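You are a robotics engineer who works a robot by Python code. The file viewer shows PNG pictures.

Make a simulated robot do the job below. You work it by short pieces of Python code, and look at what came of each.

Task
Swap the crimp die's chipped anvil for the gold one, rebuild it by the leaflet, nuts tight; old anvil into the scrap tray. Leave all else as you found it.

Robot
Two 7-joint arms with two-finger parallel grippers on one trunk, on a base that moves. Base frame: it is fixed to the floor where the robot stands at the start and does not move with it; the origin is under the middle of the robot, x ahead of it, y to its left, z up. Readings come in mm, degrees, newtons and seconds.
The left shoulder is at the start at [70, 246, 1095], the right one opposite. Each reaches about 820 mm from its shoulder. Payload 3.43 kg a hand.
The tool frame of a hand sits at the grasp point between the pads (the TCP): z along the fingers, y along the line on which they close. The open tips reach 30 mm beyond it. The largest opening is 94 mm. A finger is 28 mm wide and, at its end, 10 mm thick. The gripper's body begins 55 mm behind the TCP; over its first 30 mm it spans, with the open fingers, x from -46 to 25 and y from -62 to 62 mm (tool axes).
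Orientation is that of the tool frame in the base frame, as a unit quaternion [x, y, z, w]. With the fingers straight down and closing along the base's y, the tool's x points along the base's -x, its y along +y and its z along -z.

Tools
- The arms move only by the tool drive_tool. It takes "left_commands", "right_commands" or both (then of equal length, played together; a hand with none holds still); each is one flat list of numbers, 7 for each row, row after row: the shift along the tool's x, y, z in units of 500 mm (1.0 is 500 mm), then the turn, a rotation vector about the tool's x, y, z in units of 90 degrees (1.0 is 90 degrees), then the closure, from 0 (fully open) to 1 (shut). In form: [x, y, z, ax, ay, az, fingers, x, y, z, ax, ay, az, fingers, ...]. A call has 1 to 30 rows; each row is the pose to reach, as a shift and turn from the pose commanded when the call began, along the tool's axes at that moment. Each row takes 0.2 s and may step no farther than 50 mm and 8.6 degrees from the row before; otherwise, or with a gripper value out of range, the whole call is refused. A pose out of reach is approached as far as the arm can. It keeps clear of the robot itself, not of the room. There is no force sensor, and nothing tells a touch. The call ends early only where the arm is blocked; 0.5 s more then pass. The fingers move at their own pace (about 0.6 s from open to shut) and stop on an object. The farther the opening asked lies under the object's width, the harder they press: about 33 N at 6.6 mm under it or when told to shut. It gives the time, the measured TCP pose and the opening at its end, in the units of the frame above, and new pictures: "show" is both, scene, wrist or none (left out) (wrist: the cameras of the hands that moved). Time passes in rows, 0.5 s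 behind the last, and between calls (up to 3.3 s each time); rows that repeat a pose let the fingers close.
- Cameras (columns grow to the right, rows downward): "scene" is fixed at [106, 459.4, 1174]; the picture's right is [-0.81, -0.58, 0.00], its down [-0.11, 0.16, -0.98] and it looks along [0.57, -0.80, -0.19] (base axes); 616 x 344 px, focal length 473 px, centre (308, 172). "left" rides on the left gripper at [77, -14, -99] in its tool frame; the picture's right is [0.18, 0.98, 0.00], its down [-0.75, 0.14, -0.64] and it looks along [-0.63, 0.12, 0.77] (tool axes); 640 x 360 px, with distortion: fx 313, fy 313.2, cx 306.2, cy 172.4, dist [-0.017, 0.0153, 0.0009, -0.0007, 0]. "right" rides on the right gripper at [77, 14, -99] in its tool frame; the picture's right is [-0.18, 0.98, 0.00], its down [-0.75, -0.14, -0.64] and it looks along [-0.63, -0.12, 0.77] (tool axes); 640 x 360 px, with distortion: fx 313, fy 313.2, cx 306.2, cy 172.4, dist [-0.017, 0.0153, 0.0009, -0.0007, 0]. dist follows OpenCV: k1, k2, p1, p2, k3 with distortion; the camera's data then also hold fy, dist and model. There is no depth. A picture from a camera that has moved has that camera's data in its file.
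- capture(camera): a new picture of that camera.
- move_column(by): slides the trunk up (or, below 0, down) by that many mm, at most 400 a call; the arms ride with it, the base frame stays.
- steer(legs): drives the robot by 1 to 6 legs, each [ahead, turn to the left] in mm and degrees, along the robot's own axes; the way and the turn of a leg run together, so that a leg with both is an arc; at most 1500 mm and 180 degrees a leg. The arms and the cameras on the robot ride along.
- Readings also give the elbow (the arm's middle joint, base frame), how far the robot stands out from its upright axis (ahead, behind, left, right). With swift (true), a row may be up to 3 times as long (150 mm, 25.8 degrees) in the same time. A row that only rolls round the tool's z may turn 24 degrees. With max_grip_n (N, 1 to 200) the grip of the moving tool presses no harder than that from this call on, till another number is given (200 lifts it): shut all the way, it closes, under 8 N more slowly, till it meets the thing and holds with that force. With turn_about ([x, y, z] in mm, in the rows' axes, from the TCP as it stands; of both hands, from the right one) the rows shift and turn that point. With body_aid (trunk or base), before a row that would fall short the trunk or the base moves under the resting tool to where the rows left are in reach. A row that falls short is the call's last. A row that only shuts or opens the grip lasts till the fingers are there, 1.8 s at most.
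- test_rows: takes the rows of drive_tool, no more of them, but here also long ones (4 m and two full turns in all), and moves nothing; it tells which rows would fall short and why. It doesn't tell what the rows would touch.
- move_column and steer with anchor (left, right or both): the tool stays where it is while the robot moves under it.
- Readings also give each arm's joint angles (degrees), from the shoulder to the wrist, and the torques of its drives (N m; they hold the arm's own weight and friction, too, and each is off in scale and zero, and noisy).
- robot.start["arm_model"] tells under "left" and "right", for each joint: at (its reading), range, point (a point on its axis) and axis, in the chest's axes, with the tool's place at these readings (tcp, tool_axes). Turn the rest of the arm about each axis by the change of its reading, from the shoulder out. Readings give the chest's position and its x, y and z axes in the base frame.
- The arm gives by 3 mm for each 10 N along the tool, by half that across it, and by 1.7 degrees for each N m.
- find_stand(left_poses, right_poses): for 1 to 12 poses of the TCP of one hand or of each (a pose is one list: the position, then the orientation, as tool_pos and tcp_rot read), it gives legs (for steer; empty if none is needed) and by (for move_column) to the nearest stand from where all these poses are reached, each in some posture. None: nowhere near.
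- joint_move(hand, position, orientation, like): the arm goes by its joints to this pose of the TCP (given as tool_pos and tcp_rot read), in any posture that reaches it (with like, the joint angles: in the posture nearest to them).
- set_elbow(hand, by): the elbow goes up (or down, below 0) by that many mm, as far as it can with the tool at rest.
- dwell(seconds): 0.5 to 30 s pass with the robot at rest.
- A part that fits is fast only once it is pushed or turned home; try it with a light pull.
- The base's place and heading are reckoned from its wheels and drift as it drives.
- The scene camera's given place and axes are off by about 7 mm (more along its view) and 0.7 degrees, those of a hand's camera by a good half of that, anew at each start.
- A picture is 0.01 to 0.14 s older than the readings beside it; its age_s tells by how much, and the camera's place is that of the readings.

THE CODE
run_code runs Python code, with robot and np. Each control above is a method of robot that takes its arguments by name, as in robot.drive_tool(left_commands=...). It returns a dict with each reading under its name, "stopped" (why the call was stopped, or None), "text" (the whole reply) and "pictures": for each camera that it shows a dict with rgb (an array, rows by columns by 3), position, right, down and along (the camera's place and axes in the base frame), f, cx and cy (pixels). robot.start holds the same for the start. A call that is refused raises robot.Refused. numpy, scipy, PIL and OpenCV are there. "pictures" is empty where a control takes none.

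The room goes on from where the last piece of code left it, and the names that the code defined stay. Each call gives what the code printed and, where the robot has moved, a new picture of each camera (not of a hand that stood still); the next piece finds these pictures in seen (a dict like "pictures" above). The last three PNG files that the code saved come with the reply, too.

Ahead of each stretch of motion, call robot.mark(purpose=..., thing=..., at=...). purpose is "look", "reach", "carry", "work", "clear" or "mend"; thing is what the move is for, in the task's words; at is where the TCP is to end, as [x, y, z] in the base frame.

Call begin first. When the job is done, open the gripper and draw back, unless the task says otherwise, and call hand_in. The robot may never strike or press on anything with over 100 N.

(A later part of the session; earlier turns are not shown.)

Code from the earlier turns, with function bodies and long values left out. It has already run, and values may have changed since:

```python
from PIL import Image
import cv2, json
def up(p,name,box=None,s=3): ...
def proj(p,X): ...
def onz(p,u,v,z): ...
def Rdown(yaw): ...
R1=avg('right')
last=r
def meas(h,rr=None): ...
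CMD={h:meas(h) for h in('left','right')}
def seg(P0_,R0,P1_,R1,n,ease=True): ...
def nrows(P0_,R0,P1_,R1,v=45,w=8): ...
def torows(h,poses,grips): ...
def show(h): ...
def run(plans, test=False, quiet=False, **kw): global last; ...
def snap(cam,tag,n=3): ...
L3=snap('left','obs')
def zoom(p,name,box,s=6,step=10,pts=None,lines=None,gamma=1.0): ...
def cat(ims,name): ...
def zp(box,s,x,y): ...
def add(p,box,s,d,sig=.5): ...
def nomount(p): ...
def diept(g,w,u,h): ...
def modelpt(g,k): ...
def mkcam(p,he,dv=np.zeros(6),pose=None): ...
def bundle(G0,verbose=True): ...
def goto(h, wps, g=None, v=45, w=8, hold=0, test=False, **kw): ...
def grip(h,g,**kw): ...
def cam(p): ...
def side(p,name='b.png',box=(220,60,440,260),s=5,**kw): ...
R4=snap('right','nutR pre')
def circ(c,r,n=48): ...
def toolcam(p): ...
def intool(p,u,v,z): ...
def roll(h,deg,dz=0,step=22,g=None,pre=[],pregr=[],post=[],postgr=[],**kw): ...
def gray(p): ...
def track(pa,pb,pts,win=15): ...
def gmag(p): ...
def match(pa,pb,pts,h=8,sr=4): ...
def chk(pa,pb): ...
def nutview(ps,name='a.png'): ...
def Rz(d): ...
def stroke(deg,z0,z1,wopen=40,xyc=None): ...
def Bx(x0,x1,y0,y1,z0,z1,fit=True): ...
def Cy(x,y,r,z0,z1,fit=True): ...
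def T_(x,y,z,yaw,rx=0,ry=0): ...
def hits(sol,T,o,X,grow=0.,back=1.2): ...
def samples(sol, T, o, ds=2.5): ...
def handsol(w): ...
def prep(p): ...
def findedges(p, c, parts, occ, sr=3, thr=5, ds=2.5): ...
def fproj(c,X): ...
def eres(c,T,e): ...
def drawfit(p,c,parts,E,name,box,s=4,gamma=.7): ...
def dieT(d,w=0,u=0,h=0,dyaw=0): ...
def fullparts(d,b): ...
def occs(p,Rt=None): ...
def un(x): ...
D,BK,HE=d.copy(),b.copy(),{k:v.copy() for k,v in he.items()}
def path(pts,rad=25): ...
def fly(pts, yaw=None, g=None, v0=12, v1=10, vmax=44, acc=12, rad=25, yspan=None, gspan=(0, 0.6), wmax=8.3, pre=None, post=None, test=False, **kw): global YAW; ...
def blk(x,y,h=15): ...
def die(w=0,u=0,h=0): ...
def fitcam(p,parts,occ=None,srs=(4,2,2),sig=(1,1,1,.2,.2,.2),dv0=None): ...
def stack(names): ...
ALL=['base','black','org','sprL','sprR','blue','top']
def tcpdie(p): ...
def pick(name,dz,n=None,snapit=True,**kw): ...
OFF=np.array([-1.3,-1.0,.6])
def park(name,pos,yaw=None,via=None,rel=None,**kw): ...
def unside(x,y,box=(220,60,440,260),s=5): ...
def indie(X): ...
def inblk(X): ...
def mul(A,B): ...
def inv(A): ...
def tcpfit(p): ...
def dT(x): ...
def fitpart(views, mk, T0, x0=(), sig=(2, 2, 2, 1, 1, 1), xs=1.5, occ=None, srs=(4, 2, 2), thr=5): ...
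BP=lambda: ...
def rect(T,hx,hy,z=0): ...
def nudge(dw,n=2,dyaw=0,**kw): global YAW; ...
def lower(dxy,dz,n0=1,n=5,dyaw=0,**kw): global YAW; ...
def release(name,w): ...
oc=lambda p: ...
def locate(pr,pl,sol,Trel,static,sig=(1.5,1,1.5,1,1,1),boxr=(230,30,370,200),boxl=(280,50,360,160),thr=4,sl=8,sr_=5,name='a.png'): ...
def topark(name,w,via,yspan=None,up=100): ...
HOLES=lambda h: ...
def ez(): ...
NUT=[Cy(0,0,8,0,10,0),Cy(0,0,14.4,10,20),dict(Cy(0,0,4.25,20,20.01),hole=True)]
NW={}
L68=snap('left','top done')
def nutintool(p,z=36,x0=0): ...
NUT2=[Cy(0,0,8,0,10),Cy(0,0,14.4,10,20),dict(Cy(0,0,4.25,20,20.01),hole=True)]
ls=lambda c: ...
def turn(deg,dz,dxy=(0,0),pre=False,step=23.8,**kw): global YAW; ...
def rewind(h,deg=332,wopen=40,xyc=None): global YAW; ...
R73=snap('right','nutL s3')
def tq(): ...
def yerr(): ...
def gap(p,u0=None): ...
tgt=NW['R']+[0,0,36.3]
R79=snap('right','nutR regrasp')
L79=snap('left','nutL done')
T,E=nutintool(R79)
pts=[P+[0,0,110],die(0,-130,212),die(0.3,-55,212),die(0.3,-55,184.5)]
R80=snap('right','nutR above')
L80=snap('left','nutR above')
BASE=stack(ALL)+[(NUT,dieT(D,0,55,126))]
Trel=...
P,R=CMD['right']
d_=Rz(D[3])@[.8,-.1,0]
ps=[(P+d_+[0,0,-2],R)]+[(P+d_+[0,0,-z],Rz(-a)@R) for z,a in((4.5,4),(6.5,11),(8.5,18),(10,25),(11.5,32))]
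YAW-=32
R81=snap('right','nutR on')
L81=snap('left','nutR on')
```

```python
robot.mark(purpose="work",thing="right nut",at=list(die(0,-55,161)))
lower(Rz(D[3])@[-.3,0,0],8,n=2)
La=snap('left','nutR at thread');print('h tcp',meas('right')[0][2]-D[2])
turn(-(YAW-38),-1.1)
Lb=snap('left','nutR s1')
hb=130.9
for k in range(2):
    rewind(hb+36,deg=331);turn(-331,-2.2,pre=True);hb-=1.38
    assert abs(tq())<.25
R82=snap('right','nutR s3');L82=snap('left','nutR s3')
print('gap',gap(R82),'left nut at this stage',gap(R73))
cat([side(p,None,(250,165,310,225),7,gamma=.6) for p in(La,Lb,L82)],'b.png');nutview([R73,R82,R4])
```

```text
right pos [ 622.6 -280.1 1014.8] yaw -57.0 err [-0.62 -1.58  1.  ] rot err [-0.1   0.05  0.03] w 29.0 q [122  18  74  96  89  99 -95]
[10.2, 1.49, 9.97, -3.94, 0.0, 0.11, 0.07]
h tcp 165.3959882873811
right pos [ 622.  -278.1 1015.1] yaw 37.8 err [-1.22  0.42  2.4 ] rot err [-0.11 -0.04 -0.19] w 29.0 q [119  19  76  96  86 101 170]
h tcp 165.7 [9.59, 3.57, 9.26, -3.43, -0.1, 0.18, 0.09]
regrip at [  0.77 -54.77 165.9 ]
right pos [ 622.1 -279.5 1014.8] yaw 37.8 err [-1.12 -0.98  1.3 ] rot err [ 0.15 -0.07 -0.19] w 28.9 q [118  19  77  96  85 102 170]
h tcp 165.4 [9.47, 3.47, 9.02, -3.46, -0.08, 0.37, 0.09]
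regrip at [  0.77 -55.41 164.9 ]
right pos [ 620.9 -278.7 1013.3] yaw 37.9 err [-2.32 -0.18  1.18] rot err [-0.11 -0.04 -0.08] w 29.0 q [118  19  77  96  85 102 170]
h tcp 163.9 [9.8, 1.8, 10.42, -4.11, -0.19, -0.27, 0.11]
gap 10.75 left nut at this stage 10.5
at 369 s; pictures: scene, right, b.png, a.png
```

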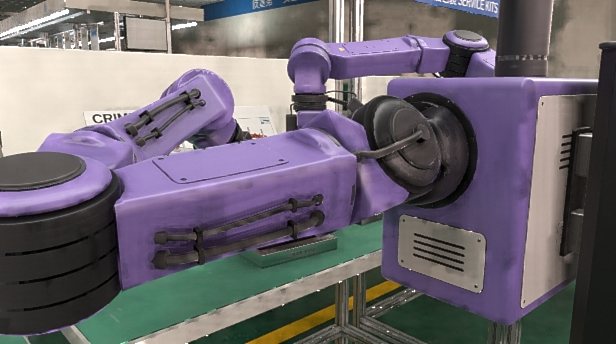

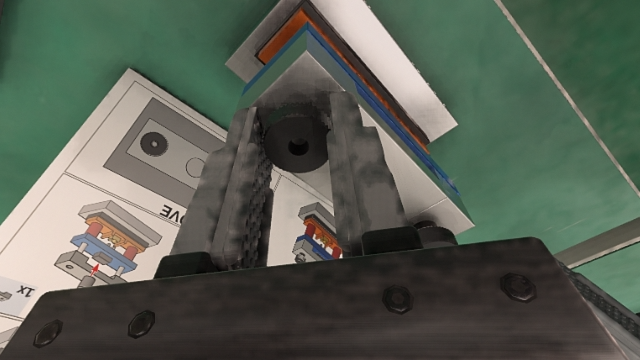

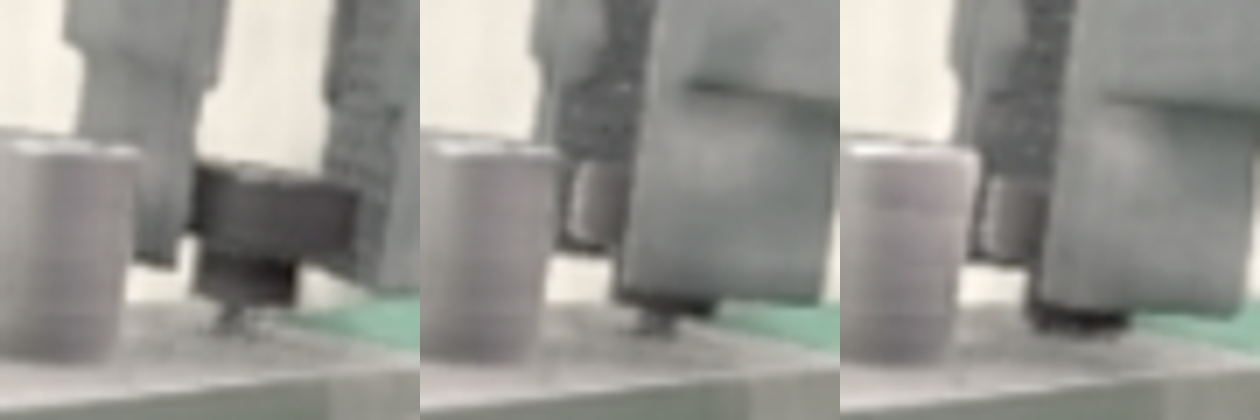

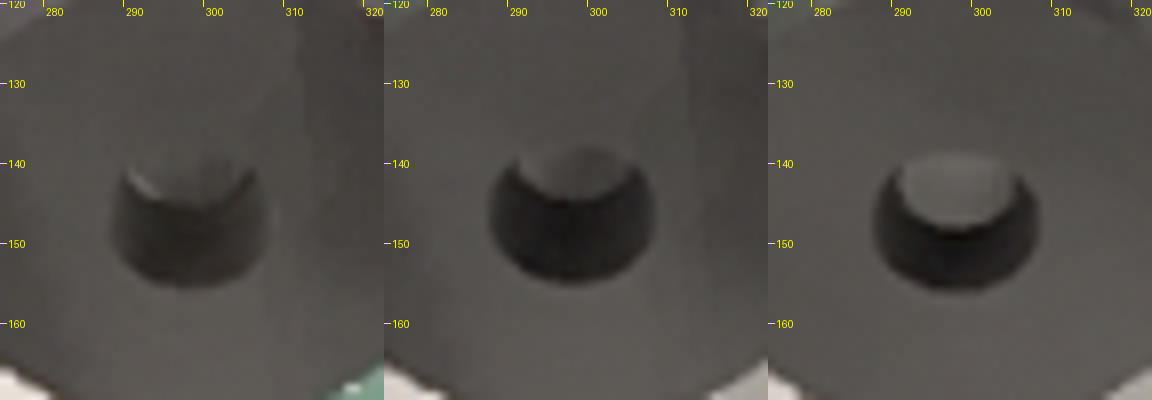

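```python
rewind(hb+36,deg=331);turn(-331,-2.0,pre=True);hb-=1.38
assert abs(tq())<.25
rewind(hb+36,deg=331);turn(-205,-1.3,pre=True);print('tq',tq(),'lag',yerr(),last['right_width'])
R83=snap('right','nutR s5a')
turn(-44,0,step=22);print('tq',tq(),'lag',yerr(),last['right_width'])
R84=snap('right','nutR s5b',5);L84=snap('left','nutR s5b');chk(L68,L84)
print('gaps',gap(R83),gap(R84),'orig',gap(R4))
nutview([R83,R84,R4])
```

```text
regrip at [  1.34 -55.22 164.3 ]
right pos [ 621.4 -279.7 1011.6] yaw 38.3 err [-1.82 -1.18  0.66] rot err [0.07 0.15 0.28] w 28.9 q [118  19  77  96  85 101 170]
h tcp 162.2 [9.74, 3.74, 9.73, -4.03, -0.27, 0.01, 0.13]
regrip at [  1.31 -53.54 160.  ]
right pos [ 621.6 -278.6 1010.4] yaw 164.3 err [-1.62 -0.08  0.14] rot err [0.02 0.11 0.26] w 28.9 q [120  18  75  96  87 100  44]
h tcp 161.0 [11.55, 3.14, 10.58, -5.62, -0.43, -0.38, 0.19]
tq 0.19 lag 0.25814346926733833 28.9
right pos [ 621.7 -280.8 1011.1] yaw 120.4 err [-1.52 -2.28  0.84] rot err [0.21 0.14 0.41] w 28.8 q [120  19  75  96  87 100  88]
h tcp 161.7 [10.25, 2.66, 10.96, -4.63, -0.11, 0.05, 0.21]
tq 0.21 lag 0.41073337815873856 28.8
{'baseFR': (-0.125, 0.125, 0.92), 'baseBL': (-0.125, 0.0, 1.0), 'blackFL': (0.0, 0.0, 0.99), 'blk': (0.0, 0.0, 0.99), 'leaf2': (0.0, 0.0, 1.0)}
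gaps 8.25 7.62 orig 8.25
at 385 s; pictures: scene, right, a.png
```

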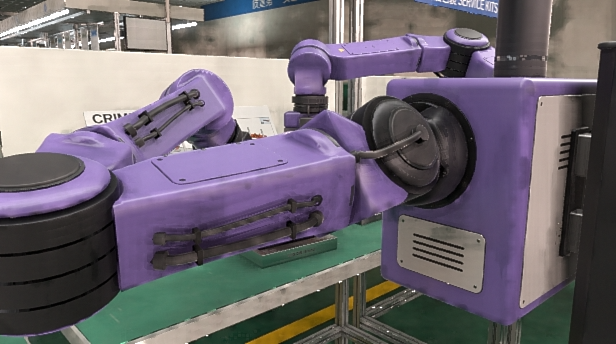

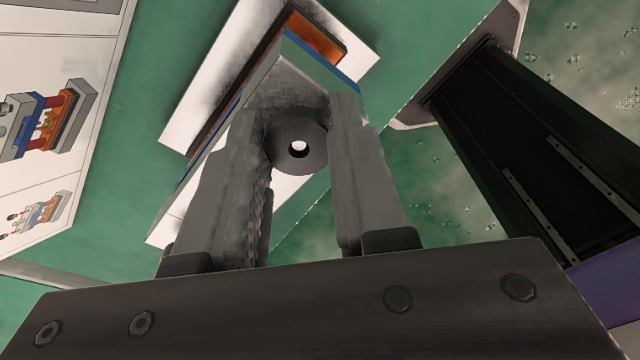

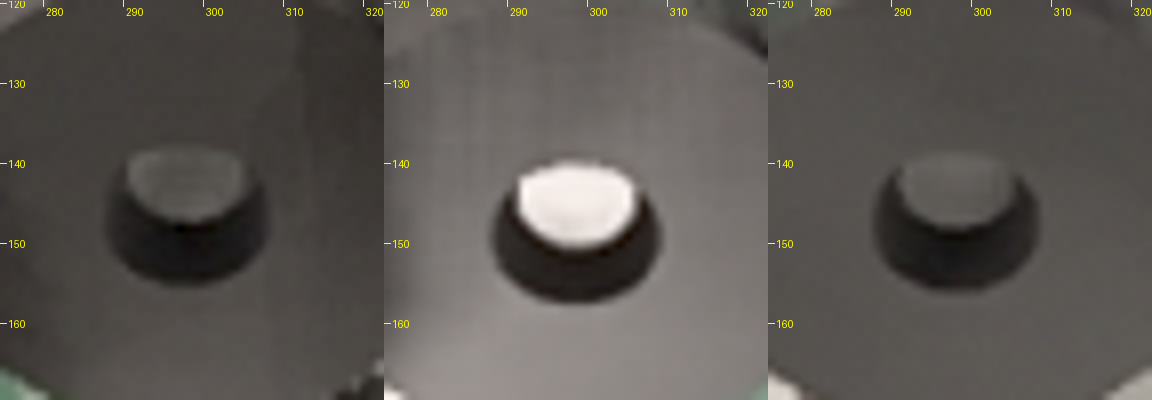

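```python
turn(-24,0,step=12);print('tq',tq(),'lag',yerr(),last['right_width'])
R85=snap('right','nutR s5c',5);L85=snap('left','nutR s5c');chk(L68,L85)
print('gaps',gap(R84),gap(R85))
nutview([R84,R85,R4])
```

```text
right pos [ 621.4 -280.8 1011. ] yaw 96.8 err [-1.82 -2.28  0.74] rot err [0.08 0.09 0.81] w 28.1 q [119  19  76  97  86 100 112]
h tcp 161.6 [10.06, 3.37, 10.41, -4.7, -0.06, 0.14, 0.42]
tq 0.42 lag 0.8089797300561656 28.1
{'baseFR': (0.125, 0.125, 0.85), 'baseBL': (0.0, 0.125, 0.99), 'blackFL': (0.0, 0.0, 0.98), 'blk': (0.125, 0.0, 0.99), 'leaf2': (-0.125, 0.0, 0.99)}
gaps 7.62 7.62
at 386 s; pictures: scene, right, a.png
```

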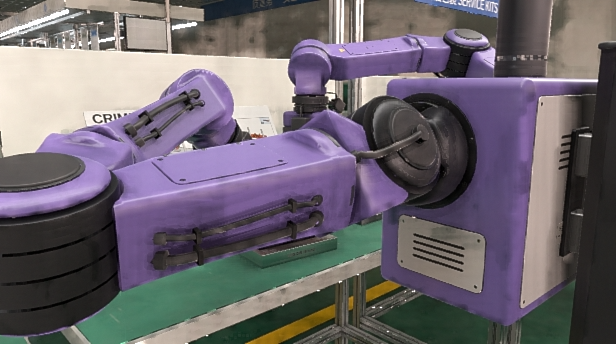

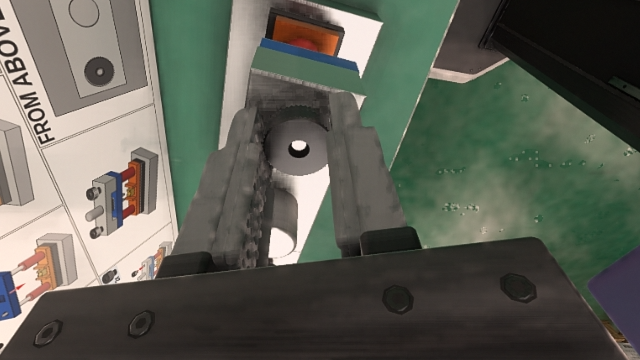

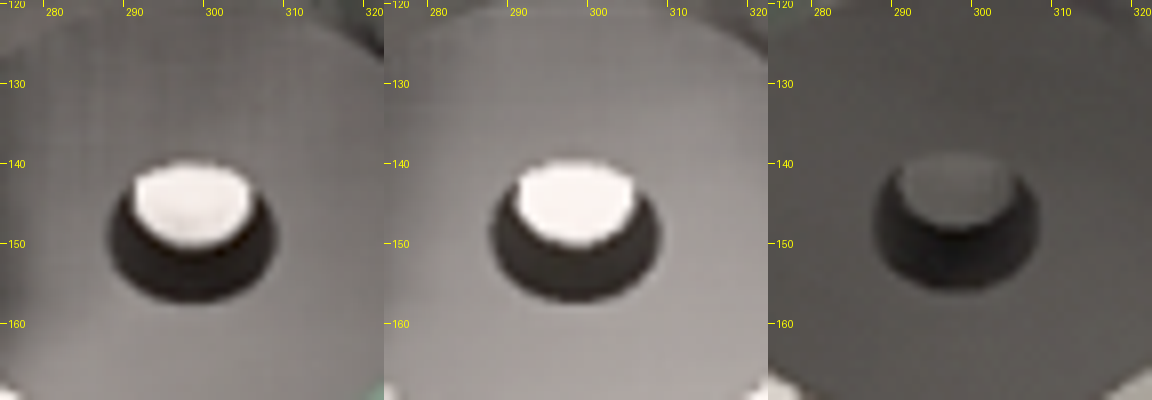

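```python
release('right nut',41)
robot.mark(purpose="clear",thing="crimp die",at=[535,-620,1100])
P=CMD['right'][0]+OFF
pts=[np.r_[P[:2],1085],np.array([535,-620,1100.])]
t=fly(pts,yaw=-15,g=0.,gspan=(.2,.8),yspan=(45,0),test=True);assert 'every row' in t['text']
fly(pts,yaw=-15,g=0.,gspan=(.2,.8),yspan=(45,0))
R86=snap('right','final');L86=snap('left','final')
print('die vs start',match(L3,L86,[(238,76),(429,60),(359,25),(349,115),(343,162),(331,190),(262,190),(285,190),(251,112)],h=7))
cat([side(p,None,(225,0,440,215),3,gamma=.7) for p in(L3,L86)],'a.png');up(R86,'b.png',None,2)
```

```text
every row is in reach
right pos [ 533.8 -619.7 1096.7] yaw -15.1 err [-2.5 -0.7 -2.7] rot err [ 0.45 -0.06 -0.06] w 93.3 q [147  68  56 104  66 131 167]
die vs start [(np.float64(0.0), np.float64(0.125), 0.82), (np.float64(0.5), np.float64(0.25), 0.99), (np.float64(0.125), np.float64(0.5), 0.98), (np.float64(-0.25), np.float64(-0.125), 0.99), (np.float64(0.375), np.float64(0.125), 0.99), (np.float64(0.25), np.float64(-0.125), 0.96), (np.float64(0.25), np.float64(-0.125), 0.99), (np.float64(0.25), np.float64(0.0), 0.99), (np.float64(0.125), np.float64(0.25), 0.97)]
at 391 s; pictures: scene, right, a.png, b.png
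```

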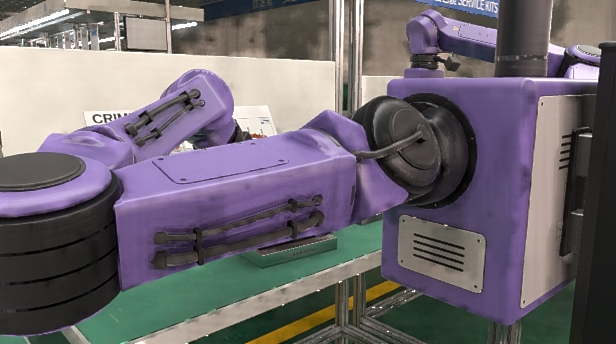

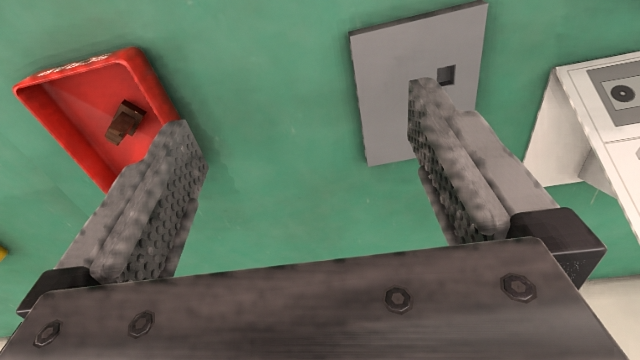

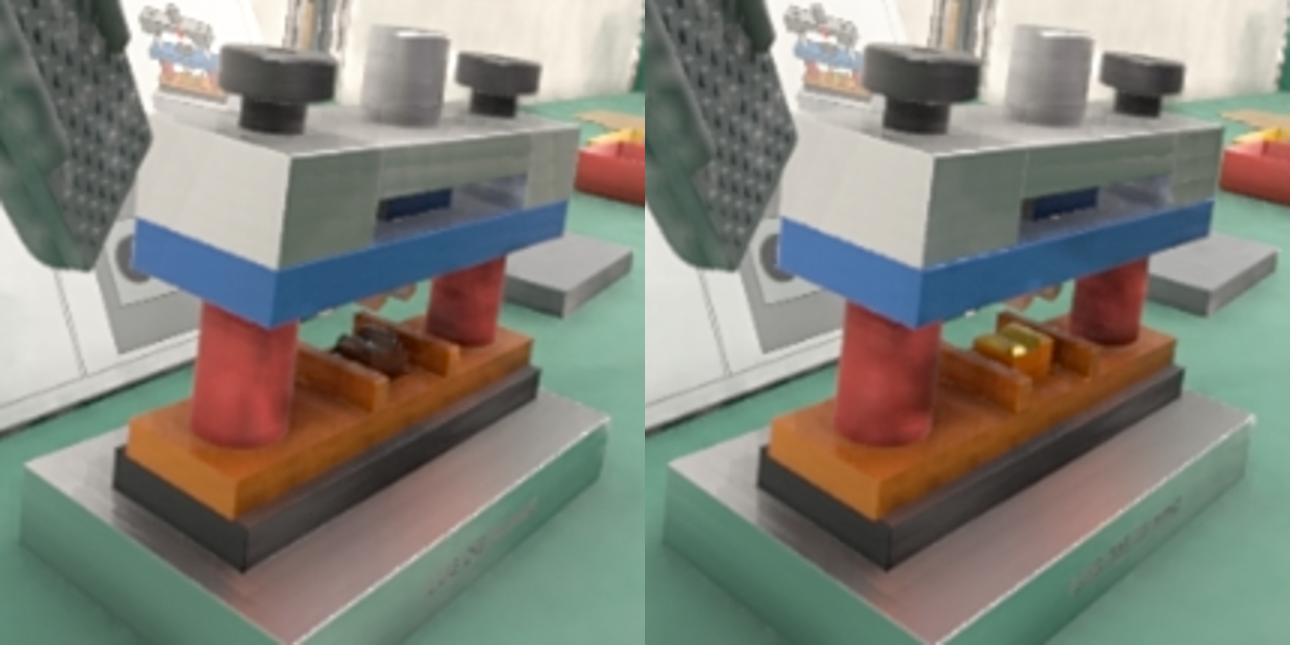

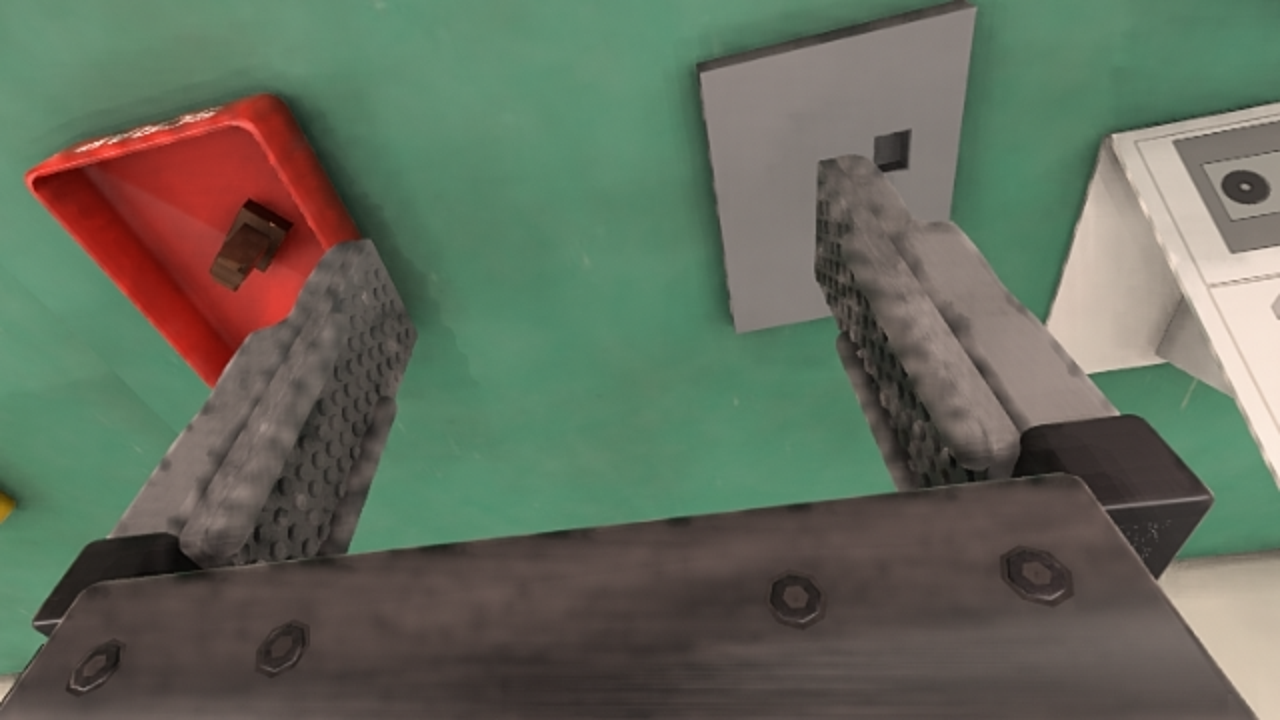

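```python
# rectify the tray's front wall to read its label
ims=[]
for p in(R1,R86):
    c=cam(p);A=onz(c,*(((17,88) if p is R1 else (14,90))),880);B=onz(c,*(((136,53) if p is R1 else (134,48))),880)
    s=np.linspace(0,1,700);h=np.linspace(4,-34,190)
    X=(B[None,None]+(A-B)[None,None]*s[None,:,None]+np.array([0,0,1.])*h[:,None,None]).reshape(-1,3)
    uv=fproj(c,X).reshape(190,700,2).astype(np.float32);ims.append(Image.fromarray(cv2.remap(p['rgb'],uv[...,0],uv[...,1],cv2.INTER_CUBIC)))
cat(ims,'a.png')
P,R=CMD['left'];Pn=P+[10,75,90]
robot.mark(purpose="clear",thing="crimp die",at=list(Pn))
ps=seg(P,R,Pn,R,5)
t=run({'left':(ps,[0]*5)},test=True);assert 'every row' in t['text']
run({'left':(ps,[0]*5)});
```

```text
every row is in reach
left pos [ 599.8   -3.4 1087.3] yaw -80.4 err [-0.64 -0.71 -0.65] rot err [-0.08 -0.11 -0.31] w 94.2 q [152 102  60 133 -27 -98   5]
at 392 s; pictures: scene, left, a.png
```

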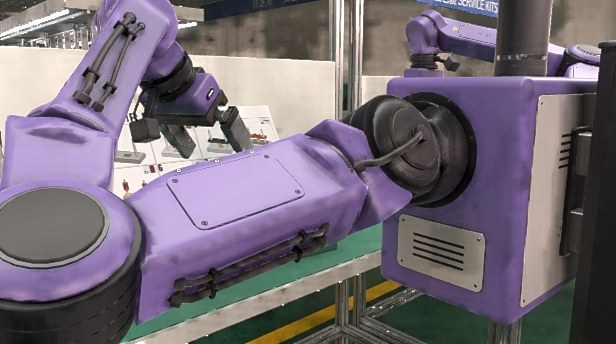

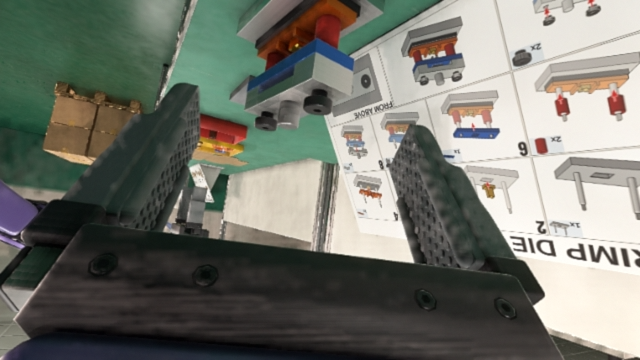

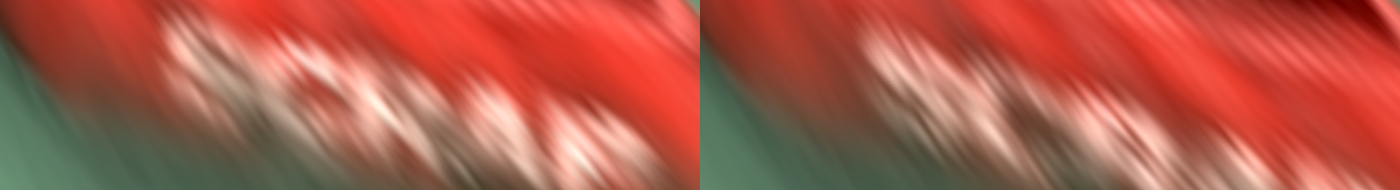

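Request:
hand_in()

```text
Handed in.
```

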